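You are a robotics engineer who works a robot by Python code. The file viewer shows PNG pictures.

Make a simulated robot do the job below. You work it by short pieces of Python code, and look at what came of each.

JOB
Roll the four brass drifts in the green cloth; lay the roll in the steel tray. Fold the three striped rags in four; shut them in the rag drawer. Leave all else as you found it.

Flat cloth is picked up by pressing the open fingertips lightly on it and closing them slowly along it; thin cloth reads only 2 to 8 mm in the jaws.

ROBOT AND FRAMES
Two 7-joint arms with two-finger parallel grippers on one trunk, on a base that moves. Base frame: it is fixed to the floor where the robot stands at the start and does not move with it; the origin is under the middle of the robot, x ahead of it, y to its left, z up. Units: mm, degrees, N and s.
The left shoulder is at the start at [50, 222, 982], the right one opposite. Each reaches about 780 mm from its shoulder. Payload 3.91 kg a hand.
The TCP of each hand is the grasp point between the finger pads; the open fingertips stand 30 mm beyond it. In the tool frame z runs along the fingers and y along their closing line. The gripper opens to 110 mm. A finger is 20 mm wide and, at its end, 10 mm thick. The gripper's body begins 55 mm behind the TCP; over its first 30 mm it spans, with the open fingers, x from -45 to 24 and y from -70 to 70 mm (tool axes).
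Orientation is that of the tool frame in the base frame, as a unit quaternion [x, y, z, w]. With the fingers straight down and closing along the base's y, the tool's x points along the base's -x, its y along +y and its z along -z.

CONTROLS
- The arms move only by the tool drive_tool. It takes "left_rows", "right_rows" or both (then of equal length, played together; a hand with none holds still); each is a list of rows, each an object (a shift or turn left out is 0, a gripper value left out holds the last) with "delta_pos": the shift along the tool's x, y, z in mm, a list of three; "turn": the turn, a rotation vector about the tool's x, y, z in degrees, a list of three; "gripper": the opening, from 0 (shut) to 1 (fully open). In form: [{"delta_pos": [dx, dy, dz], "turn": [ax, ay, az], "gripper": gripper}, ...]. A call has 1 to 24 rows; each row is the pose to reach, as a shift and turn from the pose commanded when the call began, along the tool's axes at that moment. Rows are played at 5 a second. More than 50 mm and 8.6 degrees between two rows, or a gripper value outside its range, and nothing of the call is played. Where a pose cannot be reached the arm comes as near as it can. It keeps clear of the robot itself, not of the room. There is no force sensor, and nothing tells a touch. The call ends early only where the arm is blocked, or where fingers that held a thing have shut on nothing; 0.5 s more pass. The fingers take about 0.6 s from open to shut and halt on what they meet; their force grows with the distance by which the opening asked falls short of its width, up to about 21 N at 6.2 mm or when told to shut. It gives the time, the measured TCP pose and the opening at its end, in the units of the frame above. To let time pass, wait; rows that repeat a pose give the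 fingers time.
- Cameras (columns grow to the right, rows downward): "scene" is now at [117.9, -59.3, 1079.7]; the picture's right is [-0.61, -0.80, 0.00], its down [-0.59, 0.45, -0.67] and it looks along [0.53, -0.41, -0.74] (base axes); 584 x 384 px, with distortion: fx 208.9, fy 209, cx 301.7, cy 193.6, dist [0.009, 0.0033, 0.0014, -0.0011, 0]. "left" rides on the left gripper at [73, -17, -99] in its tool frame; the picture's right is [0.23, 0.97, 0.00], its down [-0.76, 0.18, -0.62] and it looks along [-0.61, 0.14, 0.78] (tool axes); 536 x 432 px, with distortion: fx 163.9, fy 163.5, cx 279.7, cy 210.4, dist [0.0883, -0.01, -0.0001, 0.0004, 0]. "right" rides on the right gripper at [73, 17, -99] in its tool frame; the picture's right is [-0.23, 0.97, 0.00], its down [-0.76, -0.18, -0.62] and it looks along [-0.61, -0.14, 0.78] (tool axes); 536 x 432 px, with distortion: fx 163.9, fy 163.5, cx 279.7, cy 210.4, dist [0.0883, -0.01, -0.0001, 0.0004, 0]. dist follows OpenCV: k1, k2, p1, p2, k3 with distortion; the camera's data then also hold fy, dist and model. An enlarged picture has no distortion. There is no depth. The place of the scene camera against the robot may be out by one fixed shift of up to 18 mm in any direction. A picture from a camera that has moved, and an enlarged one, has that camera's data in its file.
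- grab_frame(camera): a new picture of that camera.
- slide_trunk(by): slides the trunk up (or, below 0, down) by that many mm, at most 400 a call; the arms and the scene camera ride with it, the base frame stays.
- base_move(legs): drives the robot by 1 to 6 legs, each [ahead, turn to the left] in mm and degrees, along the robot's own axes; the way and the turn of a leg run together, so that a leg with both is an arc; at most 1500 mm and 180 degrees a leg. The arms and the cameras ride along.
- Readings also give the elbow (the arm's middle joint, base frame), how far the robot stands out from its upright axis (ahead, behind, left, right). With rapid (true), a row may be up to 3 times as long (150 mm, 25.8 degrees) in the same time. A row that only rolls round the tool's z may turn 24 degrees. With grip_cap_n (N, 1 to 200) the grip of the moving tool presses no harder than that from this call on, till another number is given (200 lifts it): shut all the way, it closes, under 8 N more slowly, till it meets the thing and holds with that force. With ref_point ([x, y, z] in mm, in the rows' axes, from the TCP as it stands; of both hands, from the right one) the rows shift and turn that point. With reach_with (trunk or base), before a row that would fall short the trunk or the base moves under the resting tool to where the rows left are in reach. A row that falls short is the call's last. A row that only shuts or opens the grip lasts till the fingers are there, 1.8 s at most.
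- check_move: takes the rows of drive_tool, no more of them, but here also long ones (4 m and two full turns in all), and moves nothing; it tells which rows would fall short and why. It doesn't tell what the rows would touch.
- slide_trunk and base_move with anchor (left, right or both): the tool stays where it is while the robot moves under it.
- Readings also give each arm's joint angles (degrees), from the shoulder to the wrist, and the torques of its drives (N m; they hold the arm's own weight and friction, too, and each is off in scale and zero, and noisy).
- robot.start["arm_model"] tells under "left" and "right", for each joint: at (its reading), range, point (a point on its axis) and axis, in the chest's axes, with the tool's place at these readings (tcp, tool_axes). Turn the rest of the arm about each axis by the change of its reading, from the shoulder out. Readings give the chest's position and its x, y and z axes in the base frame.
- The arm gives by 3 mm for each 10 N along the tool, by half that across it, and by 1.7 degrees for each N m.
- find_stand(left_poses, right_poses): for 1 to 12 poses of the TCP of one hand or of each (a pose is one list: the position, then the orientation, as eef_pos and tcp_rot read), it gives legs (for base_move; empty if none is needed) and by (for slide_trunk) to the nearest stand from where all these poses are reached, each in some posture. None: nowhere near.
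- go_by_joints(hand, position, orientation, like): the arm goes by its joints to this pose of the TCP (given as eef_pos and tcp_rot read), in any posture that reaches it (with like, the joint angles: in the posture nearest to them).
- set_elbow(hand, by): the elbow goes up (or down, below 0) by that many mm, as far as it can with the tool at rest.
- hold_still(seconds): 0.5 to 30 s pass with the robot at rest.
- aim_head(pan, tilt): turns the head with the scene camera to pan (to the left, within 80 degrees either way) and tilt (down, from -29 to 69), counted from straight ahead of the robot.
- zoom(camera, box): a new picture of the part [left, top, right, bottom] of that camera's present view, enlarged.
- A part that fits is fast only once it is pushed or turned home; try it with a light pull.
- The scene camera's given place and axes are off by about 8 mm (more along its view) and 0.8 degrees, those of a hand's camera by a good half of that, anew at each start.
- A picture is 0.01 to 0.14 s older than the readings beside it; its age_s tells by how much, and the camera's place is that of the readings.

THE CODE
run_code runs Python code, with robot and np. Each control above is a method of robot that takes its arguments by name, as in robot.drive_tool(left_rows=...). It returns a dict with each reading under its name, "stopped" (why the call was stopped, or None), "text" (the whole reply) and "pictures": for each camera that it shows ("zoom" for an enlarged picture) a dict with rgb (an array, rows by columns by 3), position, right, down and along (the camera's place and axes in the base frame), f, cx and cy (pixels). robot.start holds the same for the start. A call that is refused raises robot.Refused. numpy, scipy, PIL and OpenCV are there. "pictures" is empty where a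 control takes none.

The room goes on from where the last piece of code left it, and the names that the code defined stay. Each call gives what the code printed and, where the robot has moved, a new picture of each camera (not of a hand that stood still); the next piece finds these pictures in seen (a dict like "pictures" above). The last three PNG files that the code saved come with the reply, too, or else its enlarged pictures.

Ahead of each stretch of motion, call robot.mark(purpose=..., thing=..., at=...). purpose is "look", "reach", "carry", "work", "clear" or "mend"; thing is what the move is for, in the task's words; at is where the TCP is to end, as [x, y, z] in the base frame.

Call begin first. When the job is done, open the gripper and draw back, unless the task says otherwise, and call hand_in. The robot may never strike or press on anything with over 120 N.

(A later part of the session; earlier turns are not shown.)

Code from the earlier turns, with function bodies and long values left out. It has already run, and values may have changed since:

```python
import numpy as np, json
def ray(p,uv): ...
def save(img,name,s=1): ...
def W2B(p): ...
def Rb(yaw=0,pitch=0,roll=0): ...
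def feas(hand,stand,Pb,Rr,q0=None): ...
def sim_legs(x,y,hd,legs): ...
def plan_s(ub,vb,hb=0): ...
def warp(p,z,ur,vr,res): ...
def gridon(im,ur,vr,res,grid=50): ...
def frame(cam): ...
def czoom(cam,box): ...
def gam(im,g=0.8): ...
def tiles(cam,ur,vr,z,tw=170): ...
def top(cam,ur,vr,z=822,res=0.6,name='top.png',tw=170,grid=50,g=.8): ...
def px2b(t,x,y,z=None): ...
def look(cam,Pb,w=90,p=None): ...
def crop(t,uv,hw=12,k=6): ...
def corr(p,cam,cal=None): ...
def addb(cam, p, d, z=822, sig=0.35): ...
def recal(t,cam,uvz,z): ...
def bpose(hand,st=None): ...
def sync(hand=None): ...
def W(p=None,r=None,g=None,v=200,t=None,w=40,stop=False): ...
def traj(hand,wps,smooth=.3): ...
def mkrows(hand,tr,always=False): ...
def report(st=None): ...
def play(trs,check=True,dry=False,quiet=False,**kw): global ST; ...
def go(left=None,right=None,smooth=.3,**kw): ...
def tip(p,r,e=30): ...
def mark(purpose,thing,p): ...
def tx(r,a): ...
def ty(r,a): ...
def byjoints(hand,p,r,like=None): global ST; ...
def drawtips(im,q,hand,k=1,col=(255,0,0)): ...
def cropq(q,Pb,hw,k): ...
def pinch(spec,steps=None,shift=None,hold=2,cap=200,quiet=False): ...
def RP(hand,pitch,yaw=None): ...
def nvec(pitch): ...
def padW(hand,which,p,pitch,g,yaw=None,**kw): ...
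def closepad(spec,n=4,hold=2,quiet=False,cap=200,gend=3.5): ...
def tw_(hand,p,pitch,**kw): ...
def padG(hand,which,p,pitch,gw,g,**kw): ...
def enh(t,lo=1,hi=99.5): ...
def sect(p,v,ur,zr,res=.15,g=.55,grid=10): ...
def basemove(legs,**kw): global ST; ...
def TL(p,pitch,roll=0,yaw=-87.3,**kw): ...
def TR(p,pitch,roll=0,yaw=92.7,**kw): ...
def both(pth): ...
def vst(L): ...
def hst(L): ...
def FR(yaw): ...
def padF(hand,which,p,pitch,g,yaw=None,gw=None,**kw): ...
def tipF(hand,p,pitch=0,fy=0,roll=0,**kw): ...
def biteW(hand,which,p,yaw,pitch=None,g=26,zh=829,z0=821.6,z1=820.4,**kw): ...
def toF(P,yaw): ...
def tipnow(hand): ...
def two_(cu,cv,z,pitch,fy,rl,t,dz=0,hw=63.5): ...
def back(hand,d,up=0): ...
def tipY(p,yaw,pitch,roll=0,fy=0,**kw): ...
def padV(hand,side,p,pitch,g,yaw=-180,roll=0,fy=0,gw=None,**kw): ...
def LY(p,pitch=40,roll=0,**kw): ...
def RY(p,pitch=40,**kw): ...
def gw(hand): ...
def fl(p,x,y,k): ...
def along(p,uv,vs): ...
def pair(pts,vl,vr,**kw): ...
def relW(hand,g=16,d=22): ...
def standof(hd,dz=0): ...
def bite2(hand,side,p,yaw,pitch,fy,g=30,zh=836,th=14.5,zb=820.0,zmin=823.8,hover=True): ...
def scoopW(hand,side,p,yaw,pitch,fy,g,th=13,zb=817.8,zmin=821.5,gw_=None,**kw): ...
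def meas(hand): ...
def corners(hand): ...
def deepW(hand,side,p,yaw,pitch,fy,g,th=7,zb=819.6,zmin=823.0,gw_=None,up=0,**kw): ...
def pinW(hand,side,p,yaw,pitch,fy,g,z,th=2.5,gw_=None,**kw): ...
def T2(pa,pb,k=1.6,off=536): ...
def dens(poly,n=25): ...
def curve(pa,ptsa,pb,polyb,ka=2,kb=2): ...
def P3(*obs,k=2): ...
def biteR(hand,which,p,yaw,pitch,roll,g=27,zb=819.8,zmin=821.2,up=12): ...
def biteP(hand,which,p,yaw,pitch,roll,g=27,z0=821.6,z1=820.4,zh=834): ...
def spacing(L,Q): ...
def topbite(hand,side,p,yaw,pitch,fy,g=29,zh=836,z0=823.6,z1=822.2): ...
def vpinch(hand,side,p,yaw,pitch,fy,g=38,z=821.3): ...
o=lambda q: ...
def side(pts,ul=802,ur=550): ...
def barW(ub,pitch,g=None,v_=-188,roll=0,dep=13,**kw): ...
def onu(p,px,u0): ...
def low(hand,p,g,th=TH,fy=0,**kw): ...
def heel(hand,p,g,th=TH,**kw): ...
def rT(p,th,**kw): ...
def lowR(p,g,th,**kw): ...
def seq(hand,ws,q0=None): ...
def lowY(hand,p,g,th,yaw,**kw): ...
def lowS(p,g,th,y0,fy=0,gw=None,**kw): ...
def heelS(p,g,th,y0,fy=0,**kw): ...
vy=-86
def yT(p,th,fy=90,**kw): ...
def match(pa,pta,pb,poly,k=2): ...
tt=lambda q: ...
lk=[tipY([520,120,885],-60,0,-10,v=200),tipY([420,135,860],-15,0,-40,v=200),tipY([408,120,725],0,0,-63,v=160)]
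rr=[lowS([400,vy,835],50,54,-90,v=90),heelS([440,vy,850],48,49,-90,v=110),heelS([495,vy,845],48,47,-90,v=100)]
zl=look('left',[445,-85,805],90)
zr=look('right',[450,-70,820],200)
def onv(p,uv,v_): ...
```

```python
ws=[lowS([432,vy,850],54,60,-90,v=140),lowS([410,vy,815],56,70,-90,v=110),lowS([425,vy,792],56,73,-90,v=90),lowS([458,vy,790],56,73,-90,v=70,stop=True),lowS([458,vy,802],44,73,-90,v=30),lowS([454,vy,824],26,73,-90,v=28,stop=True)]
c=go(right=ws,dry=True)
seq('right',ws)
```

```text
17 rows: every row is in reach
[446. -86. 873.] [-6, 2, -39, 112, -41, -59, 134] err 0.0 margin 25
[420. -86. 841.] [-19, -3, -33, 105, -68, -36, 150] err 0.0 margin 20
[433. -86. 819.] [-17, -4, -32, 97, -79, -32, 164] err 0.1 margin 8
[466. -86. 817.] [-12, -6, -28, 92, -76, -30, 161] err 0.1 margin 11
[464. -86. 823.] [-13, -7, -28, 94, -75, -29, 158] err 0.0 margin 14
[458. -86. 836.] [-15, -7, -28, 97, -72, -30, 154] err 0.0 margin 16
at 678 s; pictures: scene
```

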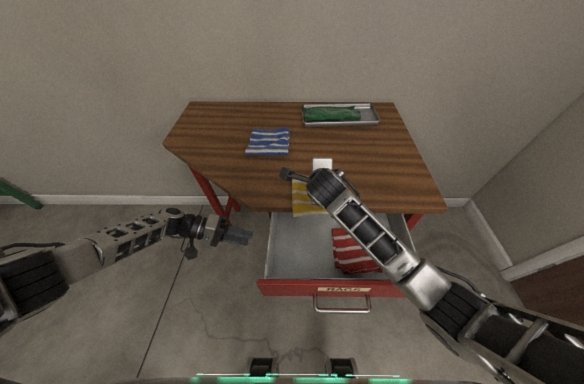

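```python
mark('reach','yellow striped rag',[429,vy,840])
go(right=ws)
print(corners('right'))
zl=look('left',[445,-85,820],90);save(gam(zl['rgb'],.5),'a.png',2)
zr=czoom('right',[190,100,330,260]);save(gam(zr['rgb'],.45),'b.png',2)
```

```text
l at [408.  146.9 738.8] err [0.  0.1 0.2] 0.3deg grip 40.6 q [34, 37, -69, 48, 140, -64, -33]
r at [429.8 -85.7 845.8] err [0.7 0.3 0.6] 0.2deg grip 25.0 q [0, 10, -49, 98, -62, -52, 167]
chest [  -0.3  -43.2 1220.4] clock 681.9 stopped None
{(1, 'edge'): ([462.1, -85.6], np.float64(849.0)), (1, 'heel'): ([465.0, -85.6], np.float64(858.5)), (-1, 'edge'): ([454.8, -85.7], np.float64(825.1)), (-1, 'heel'): ([451.9, -85.7], np.float64(815.5))}
at 682 s; pictures: scene, right, a.png, b.png
```

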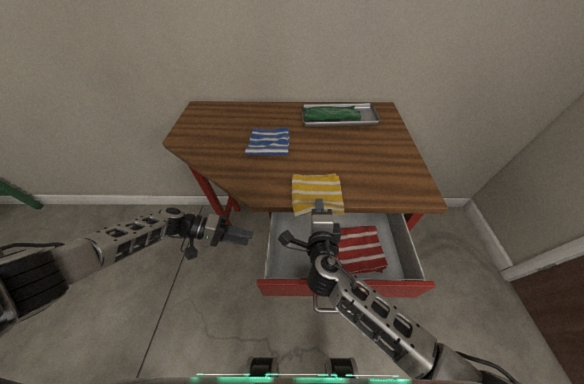

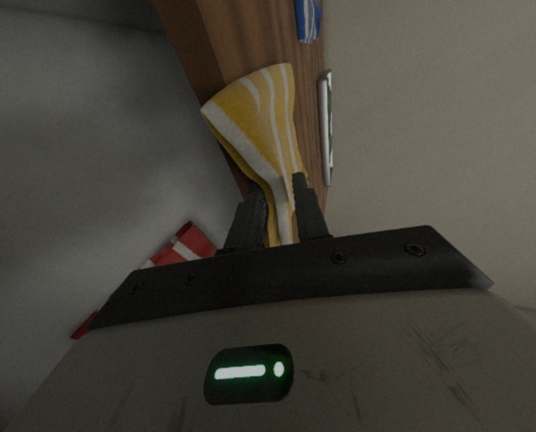

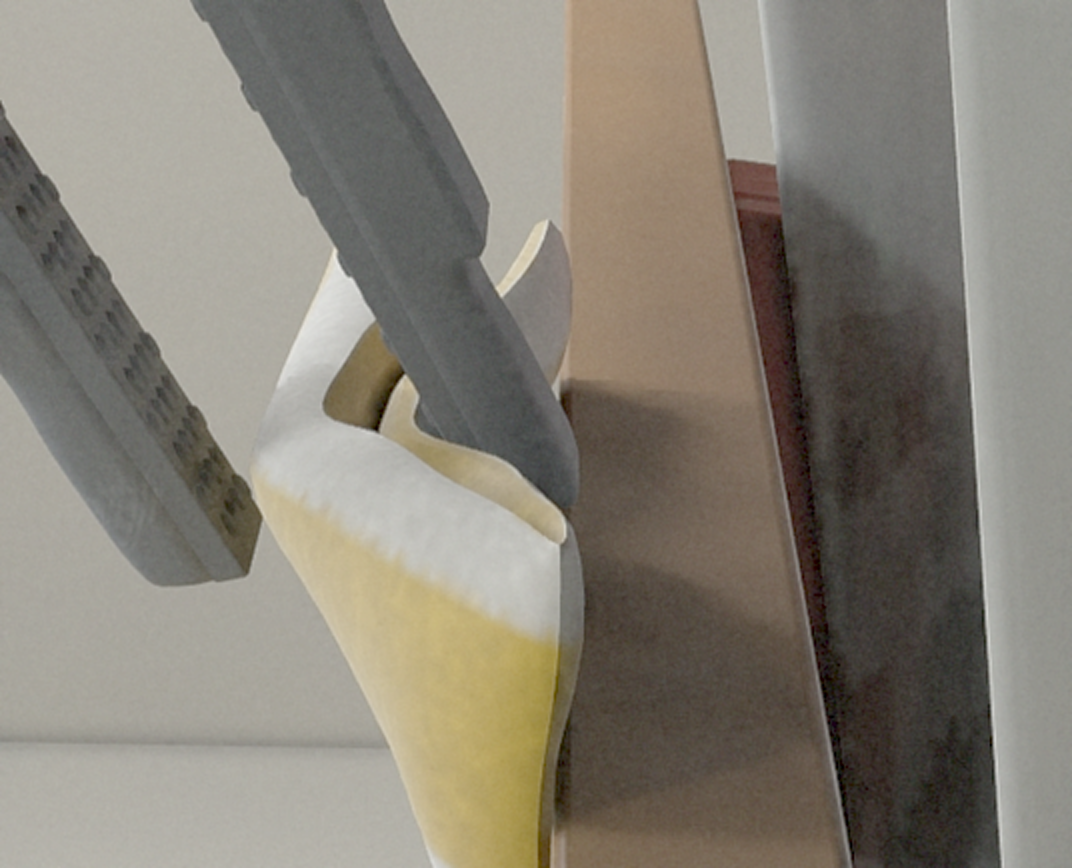

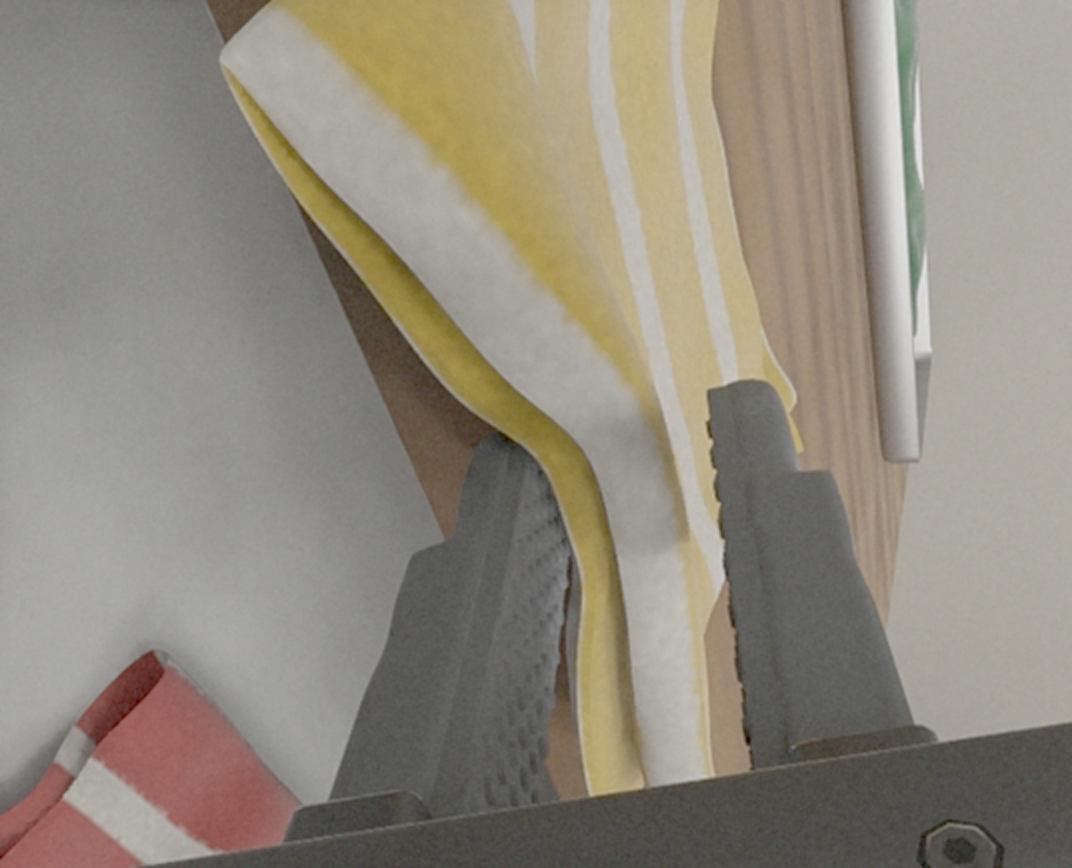

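```python
for nm,pt,v_ in [('bot mid',(417,405),-84),('top mid',(325,410),-84),('upper pad edge',(247,575),-76),('upper pad edge far',(262,517),-96),('lower heel',(578,470),-76)]:
    print(nm,onv(zl,np.array(pt)/2,v_))
print(match(zr,(578,580),zl,[(565,530),(500,465),(420,430),(413,400),(430,370)]))
print(match(zr,(615,560),zl,[(560,543),(450,470),(380,432),(325,415),(335,380),(375,325)]))
```

```text
bot mid [442.6 -84.  829.6]
top mid [444.1 -84.  838.7]
upper pad edge [461.5 -76.  849.1]
upper pad edge far [462.1 -96.  849.4]
lower heel [446.1 -76.  814. ]
(array([443. , -97.5, 829. ]), [0.0, 0.0], array([429., 372.]))
(array([ 464.8, -110.5,  824.5]), [0.0, 0.0], array([510., 510.]))
at 682 s; pictures: none, as the robot has not moved
```

```python
go(right=[lowS([456,vy,831.5],32,73,-90,v=30),lowS([472,vy,831.5],32,73,-90,v=30,stop=True)])
print(corners('right'))
zl=look('left',[450,-85,825],90);save(gam(zl['rgb'],.5),'a.png',2)
zr=czoom('right',[190,100,330,260]);save(gam(zr['rgb'],.45),'b.png',2)
```

```text
l at [408.  146.7 738.8] err [-0.   0.   0.2] 0.2deg grip 40.6 q [34, 37, -69, 48, 140, -64, -34]
r at [448.8 -85.6 856. ] err [0.8 0.4 0.4] 0.2deg grip 33.1 q [0, 8, -45, 97, -60, -49, 162]
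chest [  -0.3  -43.1 1220.7] clock 683.6 stopped None
{(1, 'edge'): ([482.3, -85.5], np.float64(863.0)), (1, 'heel'): ([485.2, -85.5], np.float64(872.6)), (-1, 'edge'): ([472.7, -85.6], np.float64(831.4)), (-1, 'heel'): ([469.7, -85.6], np.float64(821.8))}
at 684 s; pictures: scene, right, a.png, b.png
```

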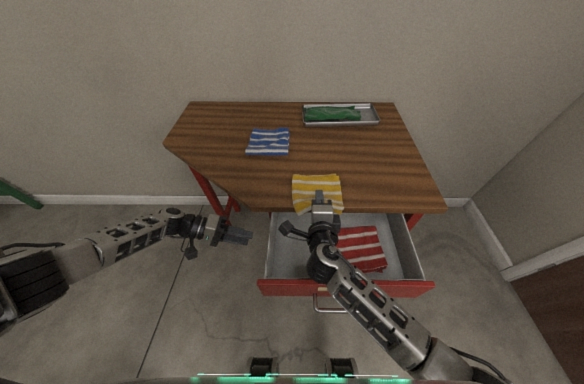

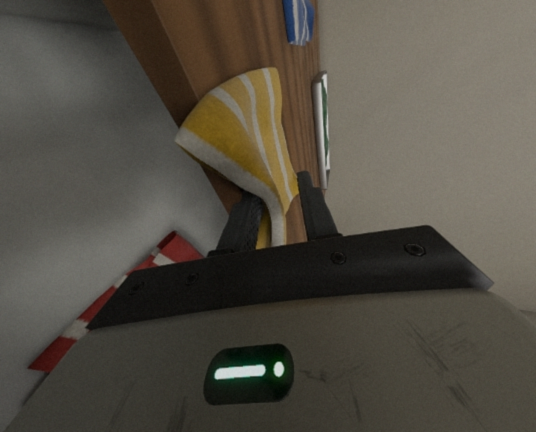

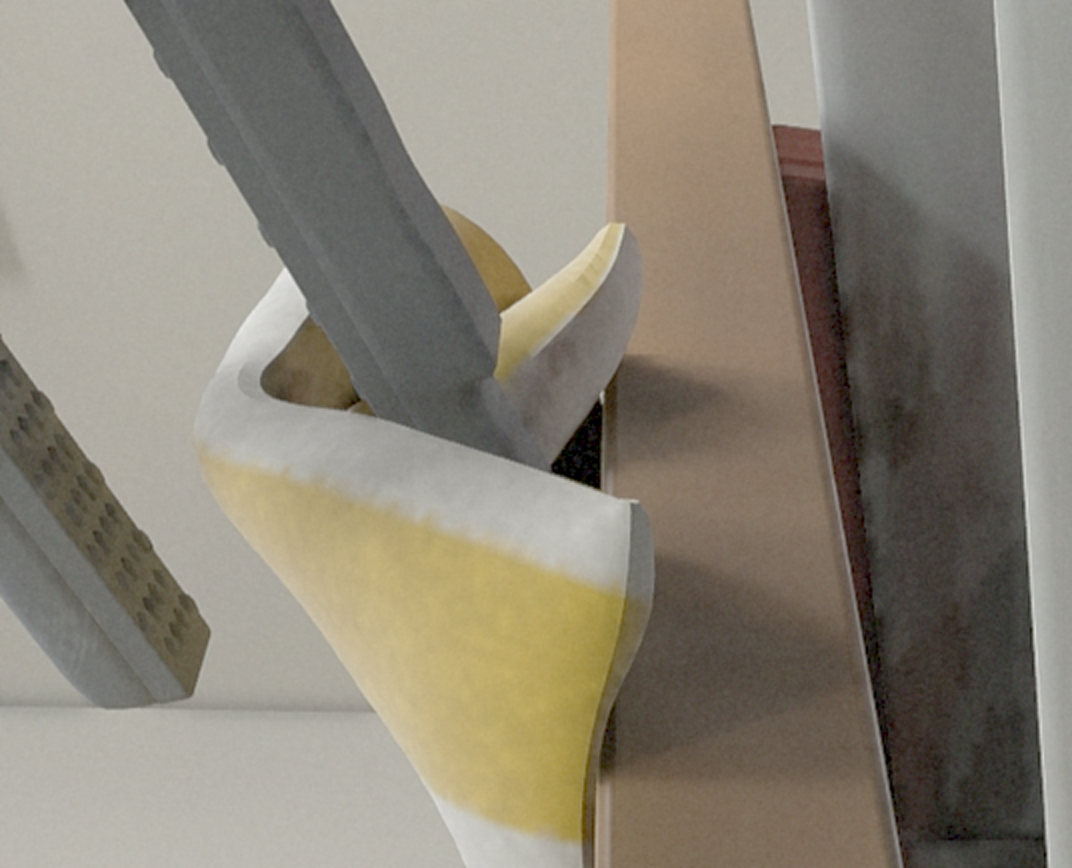

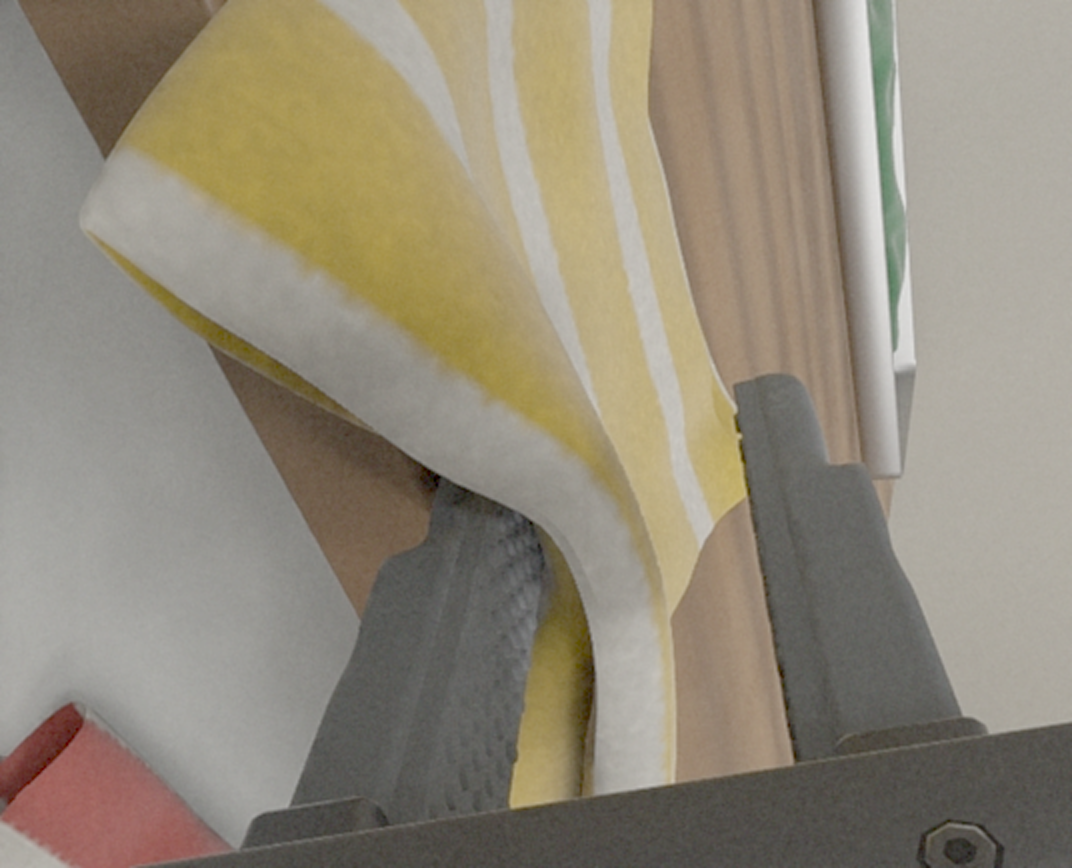

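```python
for nm,pt,v_ in [('bit',(357,405),-84),('bit',(357,405),-96),('top mid',(262,385),-84),('bot far',(615,225),-150),('bot b',(505,378),-105)]:
    print(nm,onv(zl,np.array(pt)/2,v_))
z2=look('left',[448,-86,836],30);save(gam(z2['rgb'],.45),'a.png',2)
z3=czoom('right',[240,170,300,250]);save(gam(z3['rgb'],.4),'b.png',2)
zs=look('scene',[455,-85,830],70);save(gam(zs['rgb'],.7),'c.png',2)
```

```text
bit [447.6 -84.  840.7]
bit [452.  -96.  842.4]
top mid [446.1 -84.  849.1]
bot far [ 442.6 -150.   814.4]
bot b [ 450.3 -105.   827.4]
at 684 s; pictures: a.png, b.png, c.png
```

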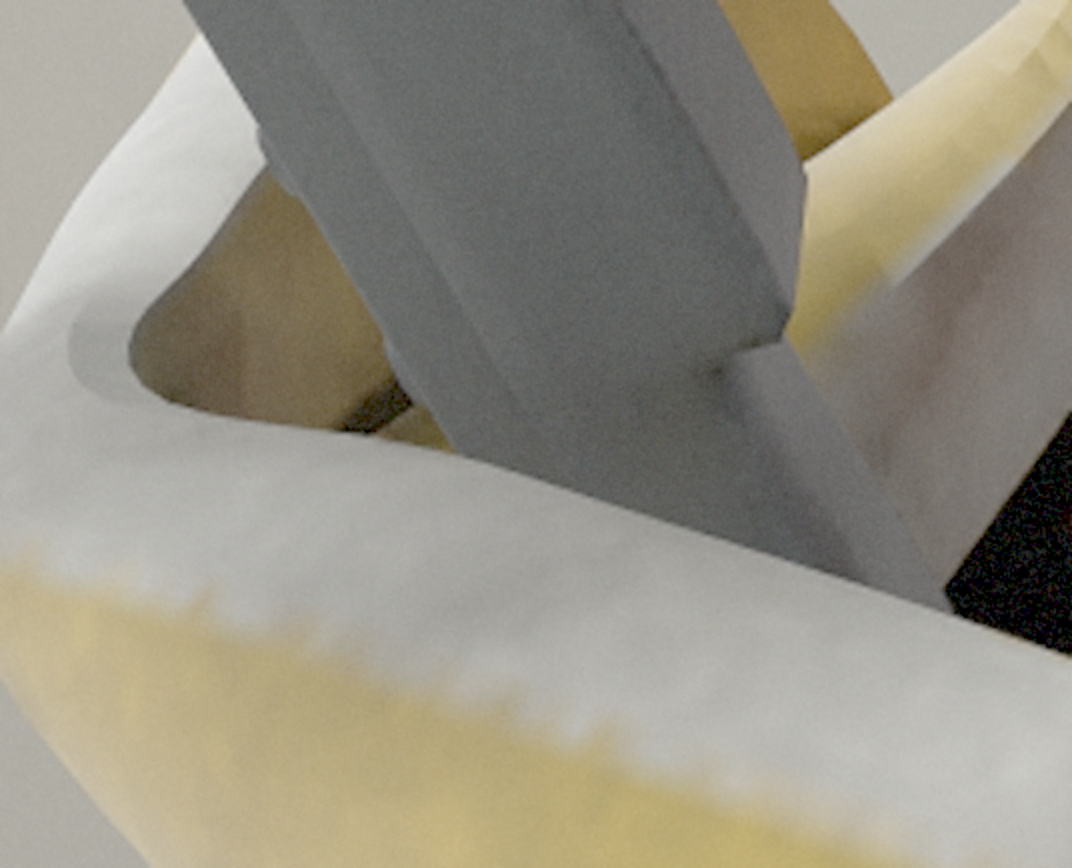

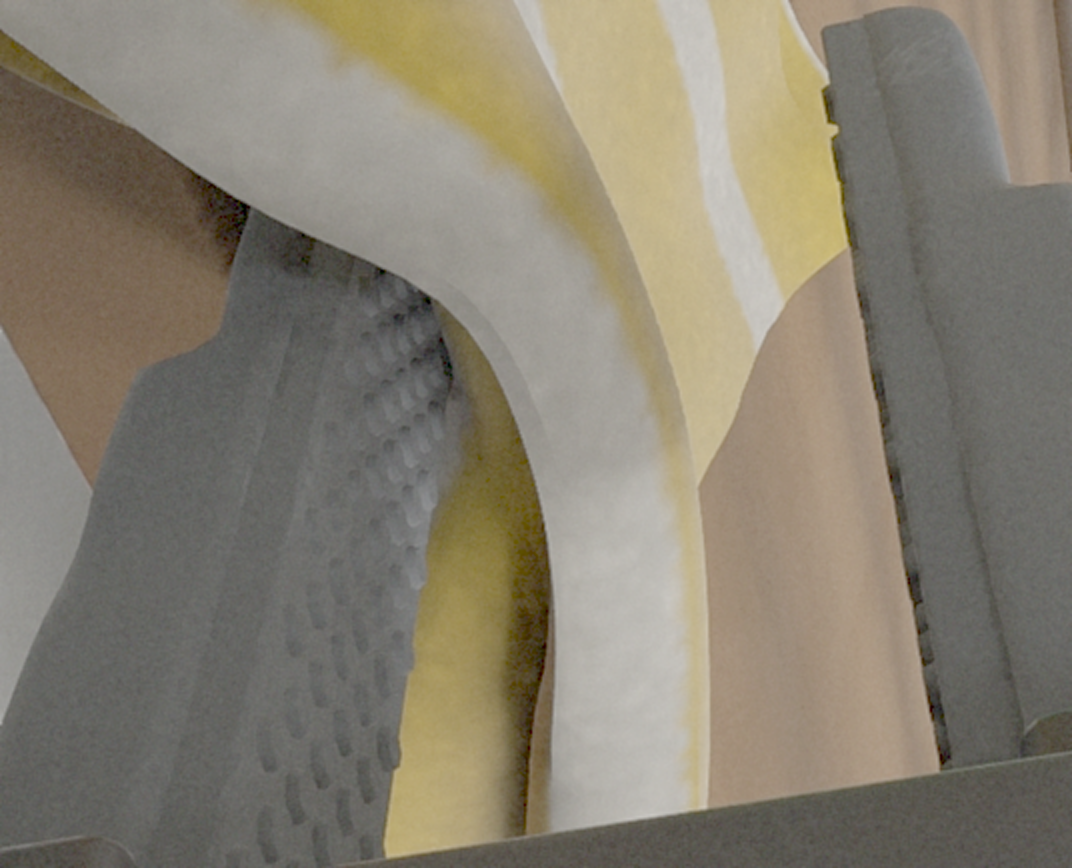

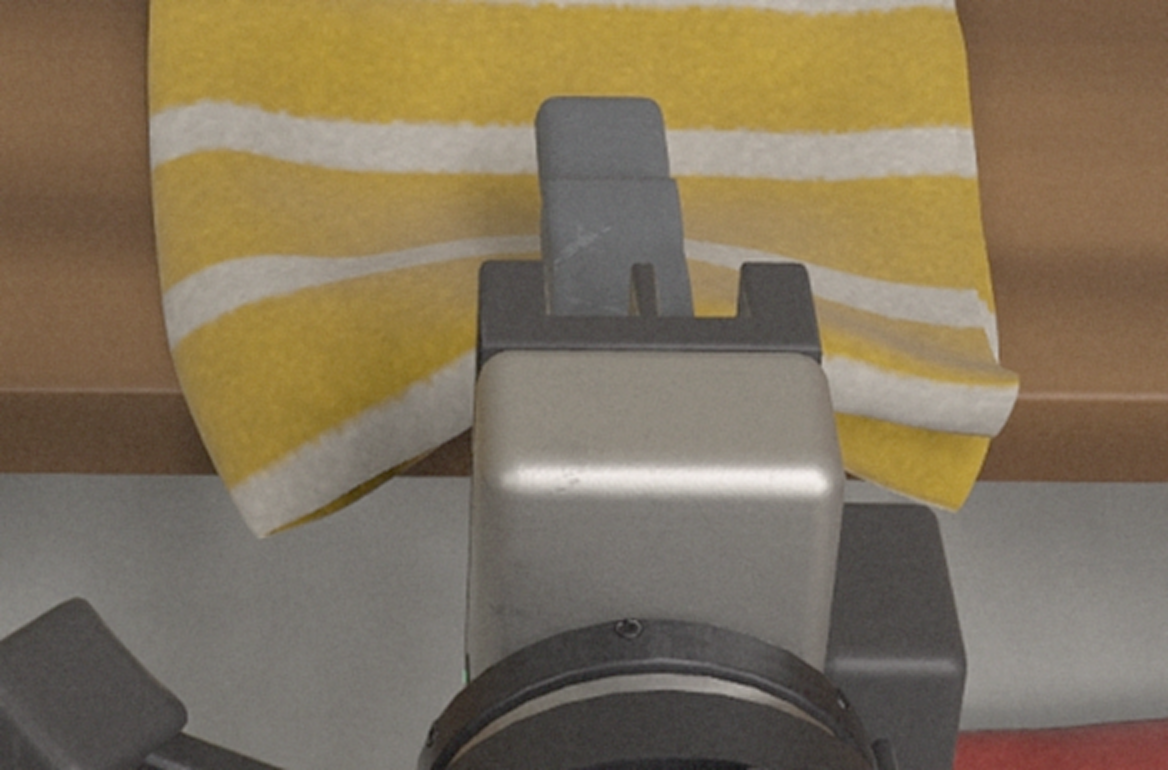

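```python
go(right=[lowS([457,vy,831],30,73,-90,v=25,stop=True)])
print(corners('right'))
zl=look('left',[450,-85,825],70);save(gam(zl['rgb'],.5),'a.png',2)
zr=czoom('right',[190,100,330,260]);save(gam(zr['rgb'],.45),'b.png',2)
```

```text
l at [408.  146.9 738.8] err [0.  0.1 0.2] 0.3deg grip 40.6 q [34, 36, -69, 48, 140, -64, -34]
r at [433.5 -86.  854.8] err [0.8 0.  0.7] 0.2deg grip 30.0 q [-1, 9, -47, 99, -61, -50, 164]
chest [  -0.3  -43.2 1221.1] clock 684.9 stopped None
{(1, 'edge'): ([466.6, -85.9], np.float64(860.3)), (1, 'heel'): ([469.5, -85.9], np.float64(869.9)), (-1, 'edge'): ([457.8, -86.0], np.float64(831.6)), (-1, 'heel'): ([454.8, -86.1], np.float64(822.1))}
at 685 s; pictures: scene, right, a.png, b.png
```

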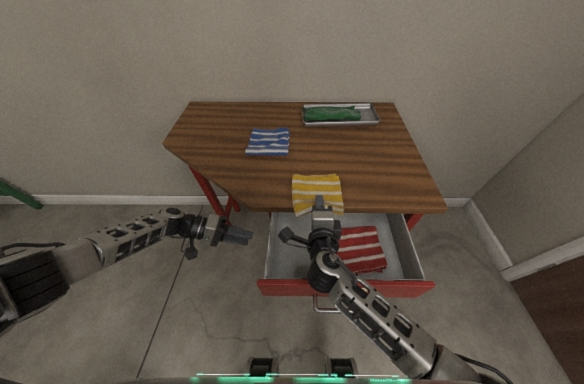

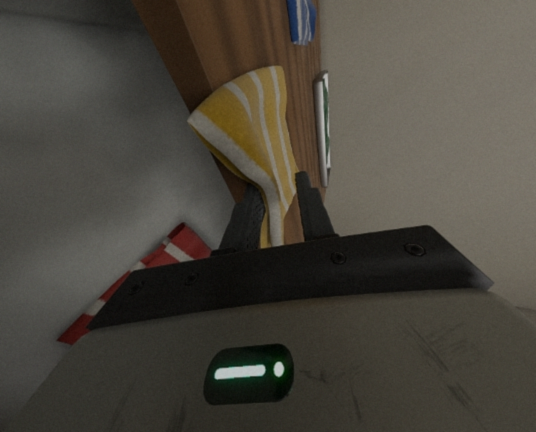

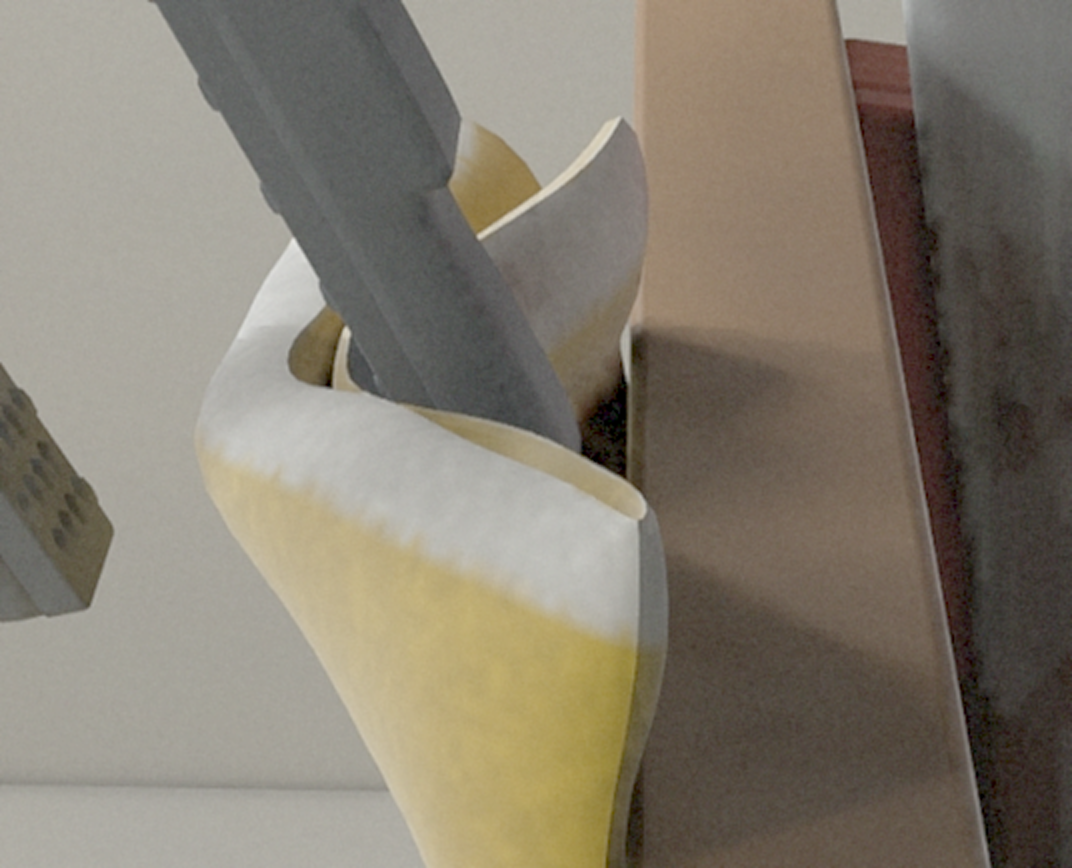

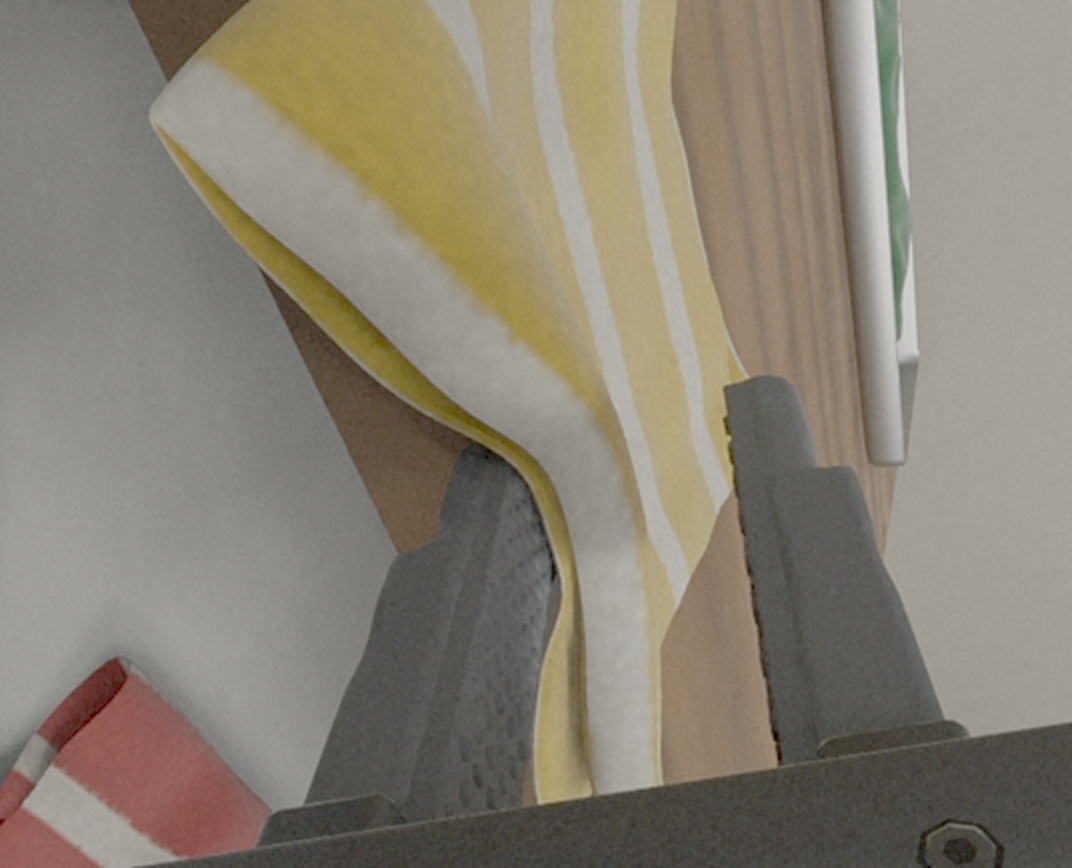

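```python
for nm,pt,v_ in [('bot mid',(345,365),-84),('top mid',(292,365),-84)]: print(nm,onv(zl,np.array(pt)/2,v_))
go(right=[lowS([457,vy,831],0,73,-90,gw=3,t=.8,stop=True),W(t=.4)])
mark('carry','yellow striped rag into the rag drawer',[399,-125,718])
go(right=[yT([450,vy,868],70,0,v=60)])
zl=look('left',[450,-85,840],90);save(gam(zl['rgb'],.5),'a.png',2)
zr=czoom('right',[190,100,330,260]);save(gam(zr['rgb'],.45),'b.png',2)
```

```text
bot mid [444.5 -84.  837.8]
top mid [444.9 -84.  841.8]
l at [408.  146.9 738.8] err [0.  0.1 0.2] 0.3deg grip 40.6 q [34, 37, -69, 48, 140, -64, -33]
r at [429.6 -85.8 842. ] err [0.8 0.2 0.8] 0.2deg grip 3.1 q [-1, 10, -49, 97, -63, -51, 168]
chest [  -0.2  -43.2 1220.4] clock 686.3 stopped None
l at [408.1 146.8 738.8] err [0.1 0.  0.2] 0.3deg grip 40.6 q [34, 37, -69, 48, 140, -64, -33]
r at [422.9 -85.4 878.4] err [1.1 0.6 0.1] 0.2deg grip 3.1 q [-2, 10, -48, 106, -54, -56, 155]
chest [  -0.2  -43.2 1220.4] clock 687.8 stopped None
at 688 s; pictures: scene, right, a.png, b.png
```

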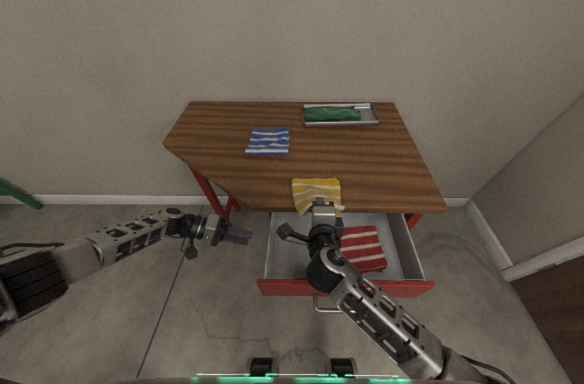

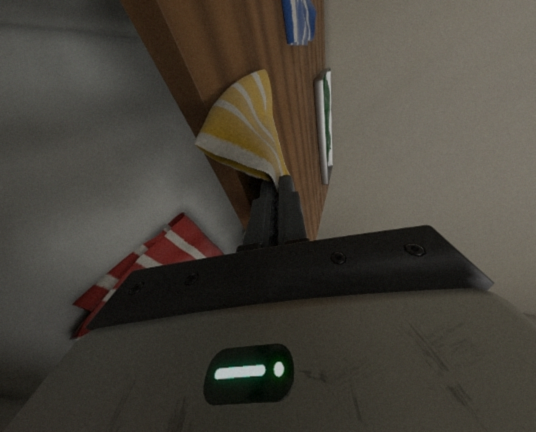

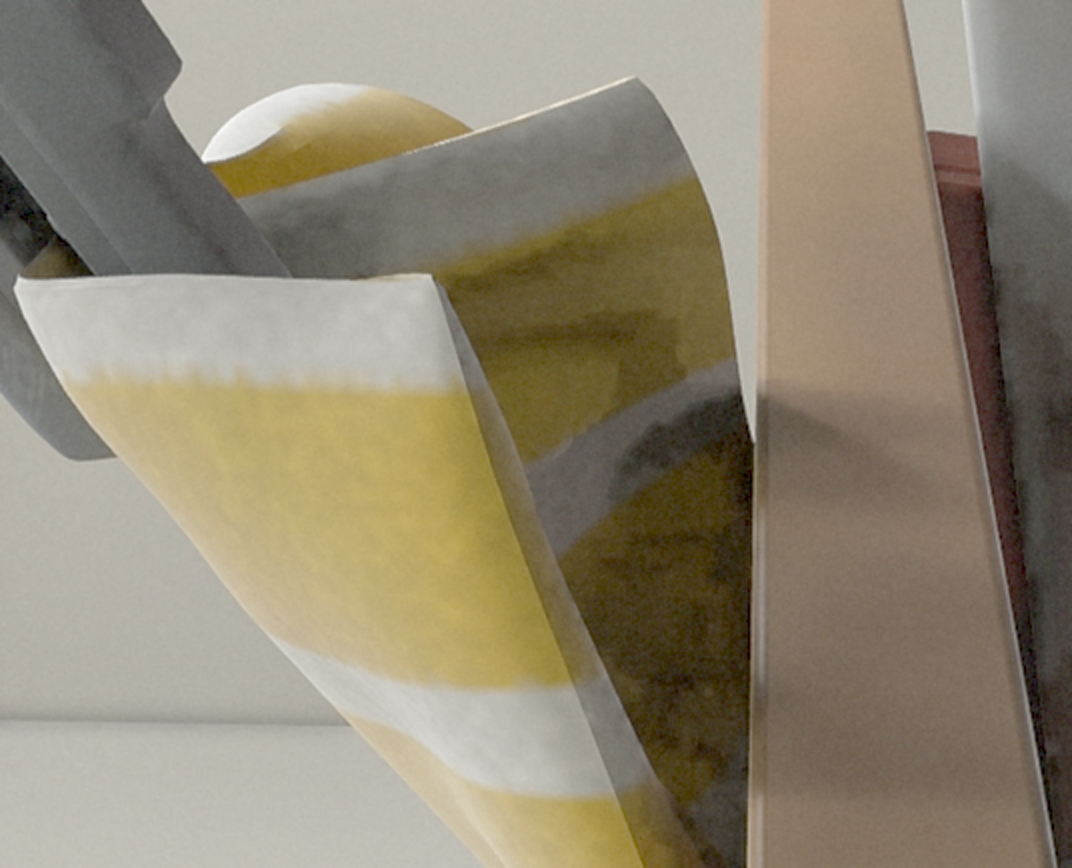

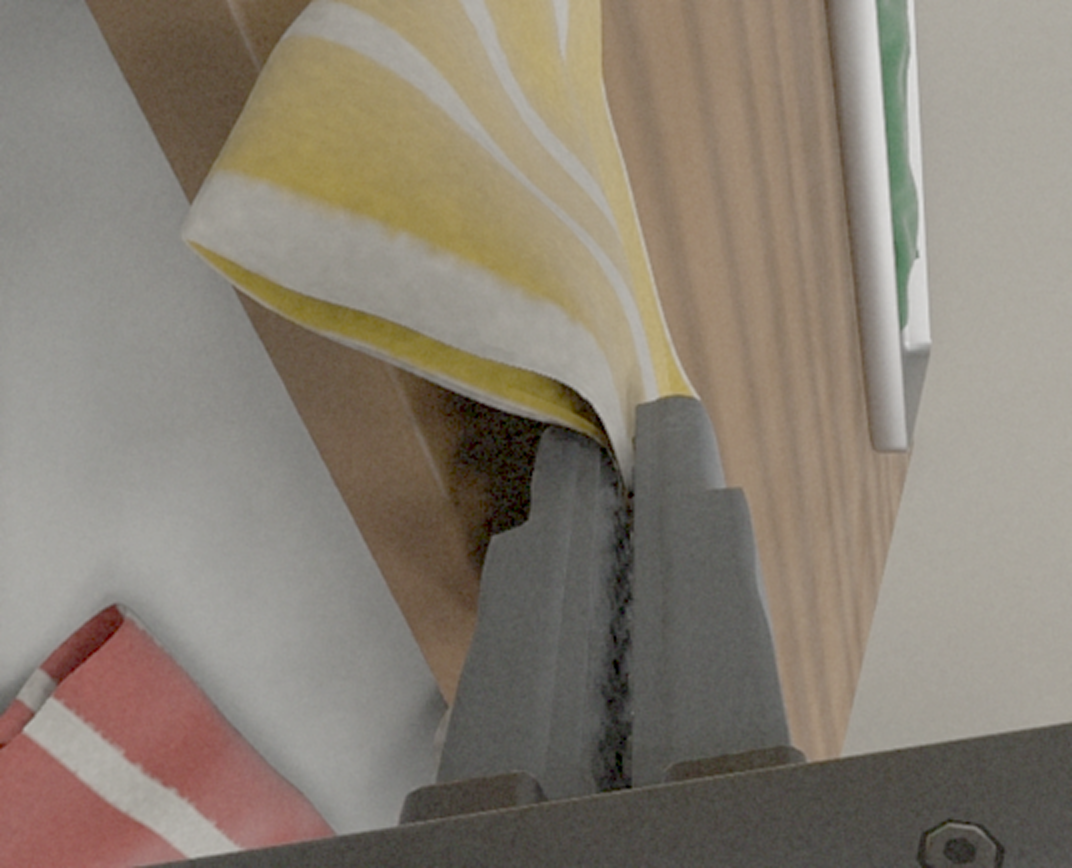

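```python
up=[yT([443,vy,915],69,0,v=100),yT([428,vy+4,960],69,5,v=100),yT([385,-40,962],68,45,v=110),yT([374,15,925],68,90,v=110)]
down=[yT([374,24,870],67,v=110),yT([375,26,820],64,v=110),yT([386,-8,775],60,v=80)]
toB=[tipY([420,140,870],0,0,-45,g=48,v=180),tipY([560,130,905],35,15,-15,v=180),tipY([690,95,890],80,42,0,v=180),heelS([736,86,850],48,47,90,v=140)]
c=go(right=up+down,left=toB,dry=True)
def bT(p,th,fy=-90,**kw): return tipY(p,90,th,0,fy=fy,**kw)
seq('left',toB+[heelS([736,86,821],48,47,90),heelS([490,10,821],48,47,90),lowS([411,10,814],54,62,90),lowS([457,10,790],54,62,90),lowS([457,10,826],20,62,90),bT([430,10,960],68,0),bT([385,-150,962],68,-45),bT([374,-310,925],68),bT([375,-320,830],64),bT([399,-175,710],50)])
```

```text
26 rows: left hand would fall short: row 19, 20, 21, 22, 23, 24 (row 19: the arm is stretched; short by 4.0 mm and 1.0 degrees; the last pose is in reach with the trunk moved by -50.0 mm; with reach_with the robot looks for a place from which the rows are in reach)
[420. 140. 870.] [46, 59, -67, 92, 113, -57, 12] err 0.0 margin 51
[560. 130. 905.] [67, 40, -76, 83, 75, -65, 77] err 0.0 margin 50
[690.  95. 890.] [59, 17, -64, 60, 28, -55, 126] err 0.0 margin 40
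[759.  86. 875.] [69, -7, -70, 5, 45, -27, 117] err 3.6 margin 3
[759.  86. 846.] [-65, 146, 55, 3, 95, -112, -171] err 806.6 margin 1
[513.  10. 846.] [-65, 146, 49, 3, 96, -114, -171] err 816.8 margin 1
[424.  10. 838.] [-65, 146, 48, 3, 100, -114, -171] err 822.8 margin 1
[470.  10. 814.] [-65, 146, 48, 3, 100, -114, -171] err 831.7 margin 1
[462.  10. 835.] [-65, 146, 48, 3, 100, -114, -171] err 822.1 margin 1
[430.  10. 960.] [-65, 146, 47, 3, 100, -114, -171] err 778.0 margin 1
[ 385. -150.  962.] [-65, 146, 57, 3, 104, -114, -171] err 930.6 margin 1
[ 374. -310.  925.] [-65, 146, 54, 3, 105, -114, -171] err 977.8 margin 1
[ 375. -320.  830.] [-65, 146, 55, 3, 106, -114, -171] err 1015.7 margin 1
[ 399. -175.  710.] [-65, 146, 56, 3, 106, -114, -171] err 956.7 margin 1
at 688 s; pictures: scene
```

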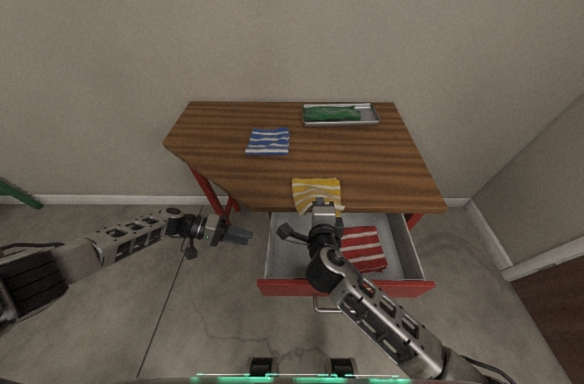

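```python
stand=(0,-43.2,1151,0)
seq('left',toB+[heelS([733,86,821],48,47,90),heelS([600,40,821],48,47,90),heelS([490,10,821],48,47,90),lowS([411,10,814],54,62,90),lowS([457,10,790],54,62,90),lowS([457,10,826],20,62,90),bT([430,10,960],68,0),bT([385,-150,962],68,-45),bT([374,-310,925],68),bT([375,-320,830],64),bT([399,-175,710],50)])
print('right')
seq('right',up[-2:]+down+[yT([397,-70,714],50),yT([399,-100,697],45)])
seq('right',[barW(217,19,32),barW(320,28,32),barW(435,35,32)],np.array([32,42,-109,117,-3,-75,15]))
```

```text
[420. 140. 870.] [53, 64, -66, 100, 115, -61, 20] err 0.0 margin 44
[560. 130. 905.] [75, 42, -76, 86, 79, -72, 79] err 0.0 margin 43
[690.  95. 890.] [67, 21, -67, 67, 35, -63, 127] err 0.0 margin 44
[759.  86. 875.] [68, 5, -57, 35, 28, -46, 124] err 0.0 margin 28
[756.  86. 846.] [64, 3, -52, 31, 23, -43, 123] err 0.0 margin 26
[623.  40. 846.] [38, 9, -41, 84, 1, -71, 131] err 0.0 margin 32
[513.  10. 846.] [17, 2, -36, 107, -16, -82, 126] err 0.0 margin 25
[424.  10. 838.] [-10, 2, -39, 121, -43, -61, 130] err 0.0 margin 23
[470.  10. 814.] [-6, -2, -33, 111, -40, -54, 128] err 0.0 margin 21
[462.  10. 835.] [-6, -2, -34, 115, -39, -58, 126] err 0.0 margin 21
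[430.  10. 960.] [-2, -3, -42, 134, -42, -75, 117] err 0.0 margin 10
[ 385. -150.  962.] [12, 4, -50, 129, 1, -66, 102] err 0.0 margin 15
[ 374. -310.  925.] [46, -1, -67, 86, 70, -41, 61] err 0.0 margin 22
[ 375. -320.  830.] [43, -4, -72, 72, 76, -34, 48] err 0.0 margin 19
[ 399. -175.  710.] [38, 12, -72, 72, 80, -41, 36] err 0.0 margin 35
right
[385. -40. 962.] [14, 31, -43, 141, 16, -59, 111] err 0.0 margin 3
[374.  15. 925.] [44, 38, -63, 112, 97, -40, 44] err 0.0 margin 32
[374.  24. 870.] [36, 34, -61, 105, 95, -41, 37] err 0.0 margin 39
[375.  26. 820.] [32, 30, -60, 99, 92, -43, 32] err 0.0 margin 45
[386.  -8. 775.] [28, 31, -57, 93, 93, -47, 24] err 0.0 margin 51
[397. -70. 714.] [28, 33, -56, 86, 89, -51, 20] err 0.0 margin 56
[ 399. -100.  697.] [27, 35, -55, 85, 86, -53, 21] err 0.0 margin 58
[ 221. -188.  698.] [27, 48, -95, 132, 4, -84, 3] err 0.0 margin 12
[ 326. -188.  699.] [29, 45, -85, 122, 5, -77, -5] err 0.0 margin 22
[ 442. -188.  699.] [34, 39, -77, 105, 8, -67, -13] err 0.0 margin 39
at 688 s; pictures: none, as the robot has not moved
```

```python
up=[yT([443,vy,915],69,0,v=100),yT([428,vy+4,960],69,5,v=100),yT([385,-40,962],68,45,v=110),yT([374,20,930],68,90,v=110)]
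toB=[tipY([420,150,880],0,0,-45,g=48,v=150),tipY([540,150,940],35,15,-15,v=130),tipY([680,100,960],85,44,0,v=130)]
c=go(right=up,left=toB,dry=True)
if 'short' not in c['text']:
    go(right=up,left=toB)
    zs=look('scene',[375,10,870],120);save(gam(zs['rgb'],.7),'a.png',2)
    zr=czoom('right',[120,20,360,250]);save(gam(zr['rgb'],.5),'b.png',2)
```

```text
20 rows: every row is in reach
l at [659.5  99.9 981.3] err [ 0.4 -0.1 -0.3] 0.1deg grip 47.6 q [76, 26, -86, 73, 41, -56, 145]
r at [374.3  -7.8 941.5] err [0.3 0.  0.3] 0.3deg grip 3.1 q [90, 27, -134, 104, 55, 21, 108]
chest [  -0.1  -43.3 1221.2] clock 692.4 stopped None
at 693 s; pictures: scene, right, left, a.png, b.png
```

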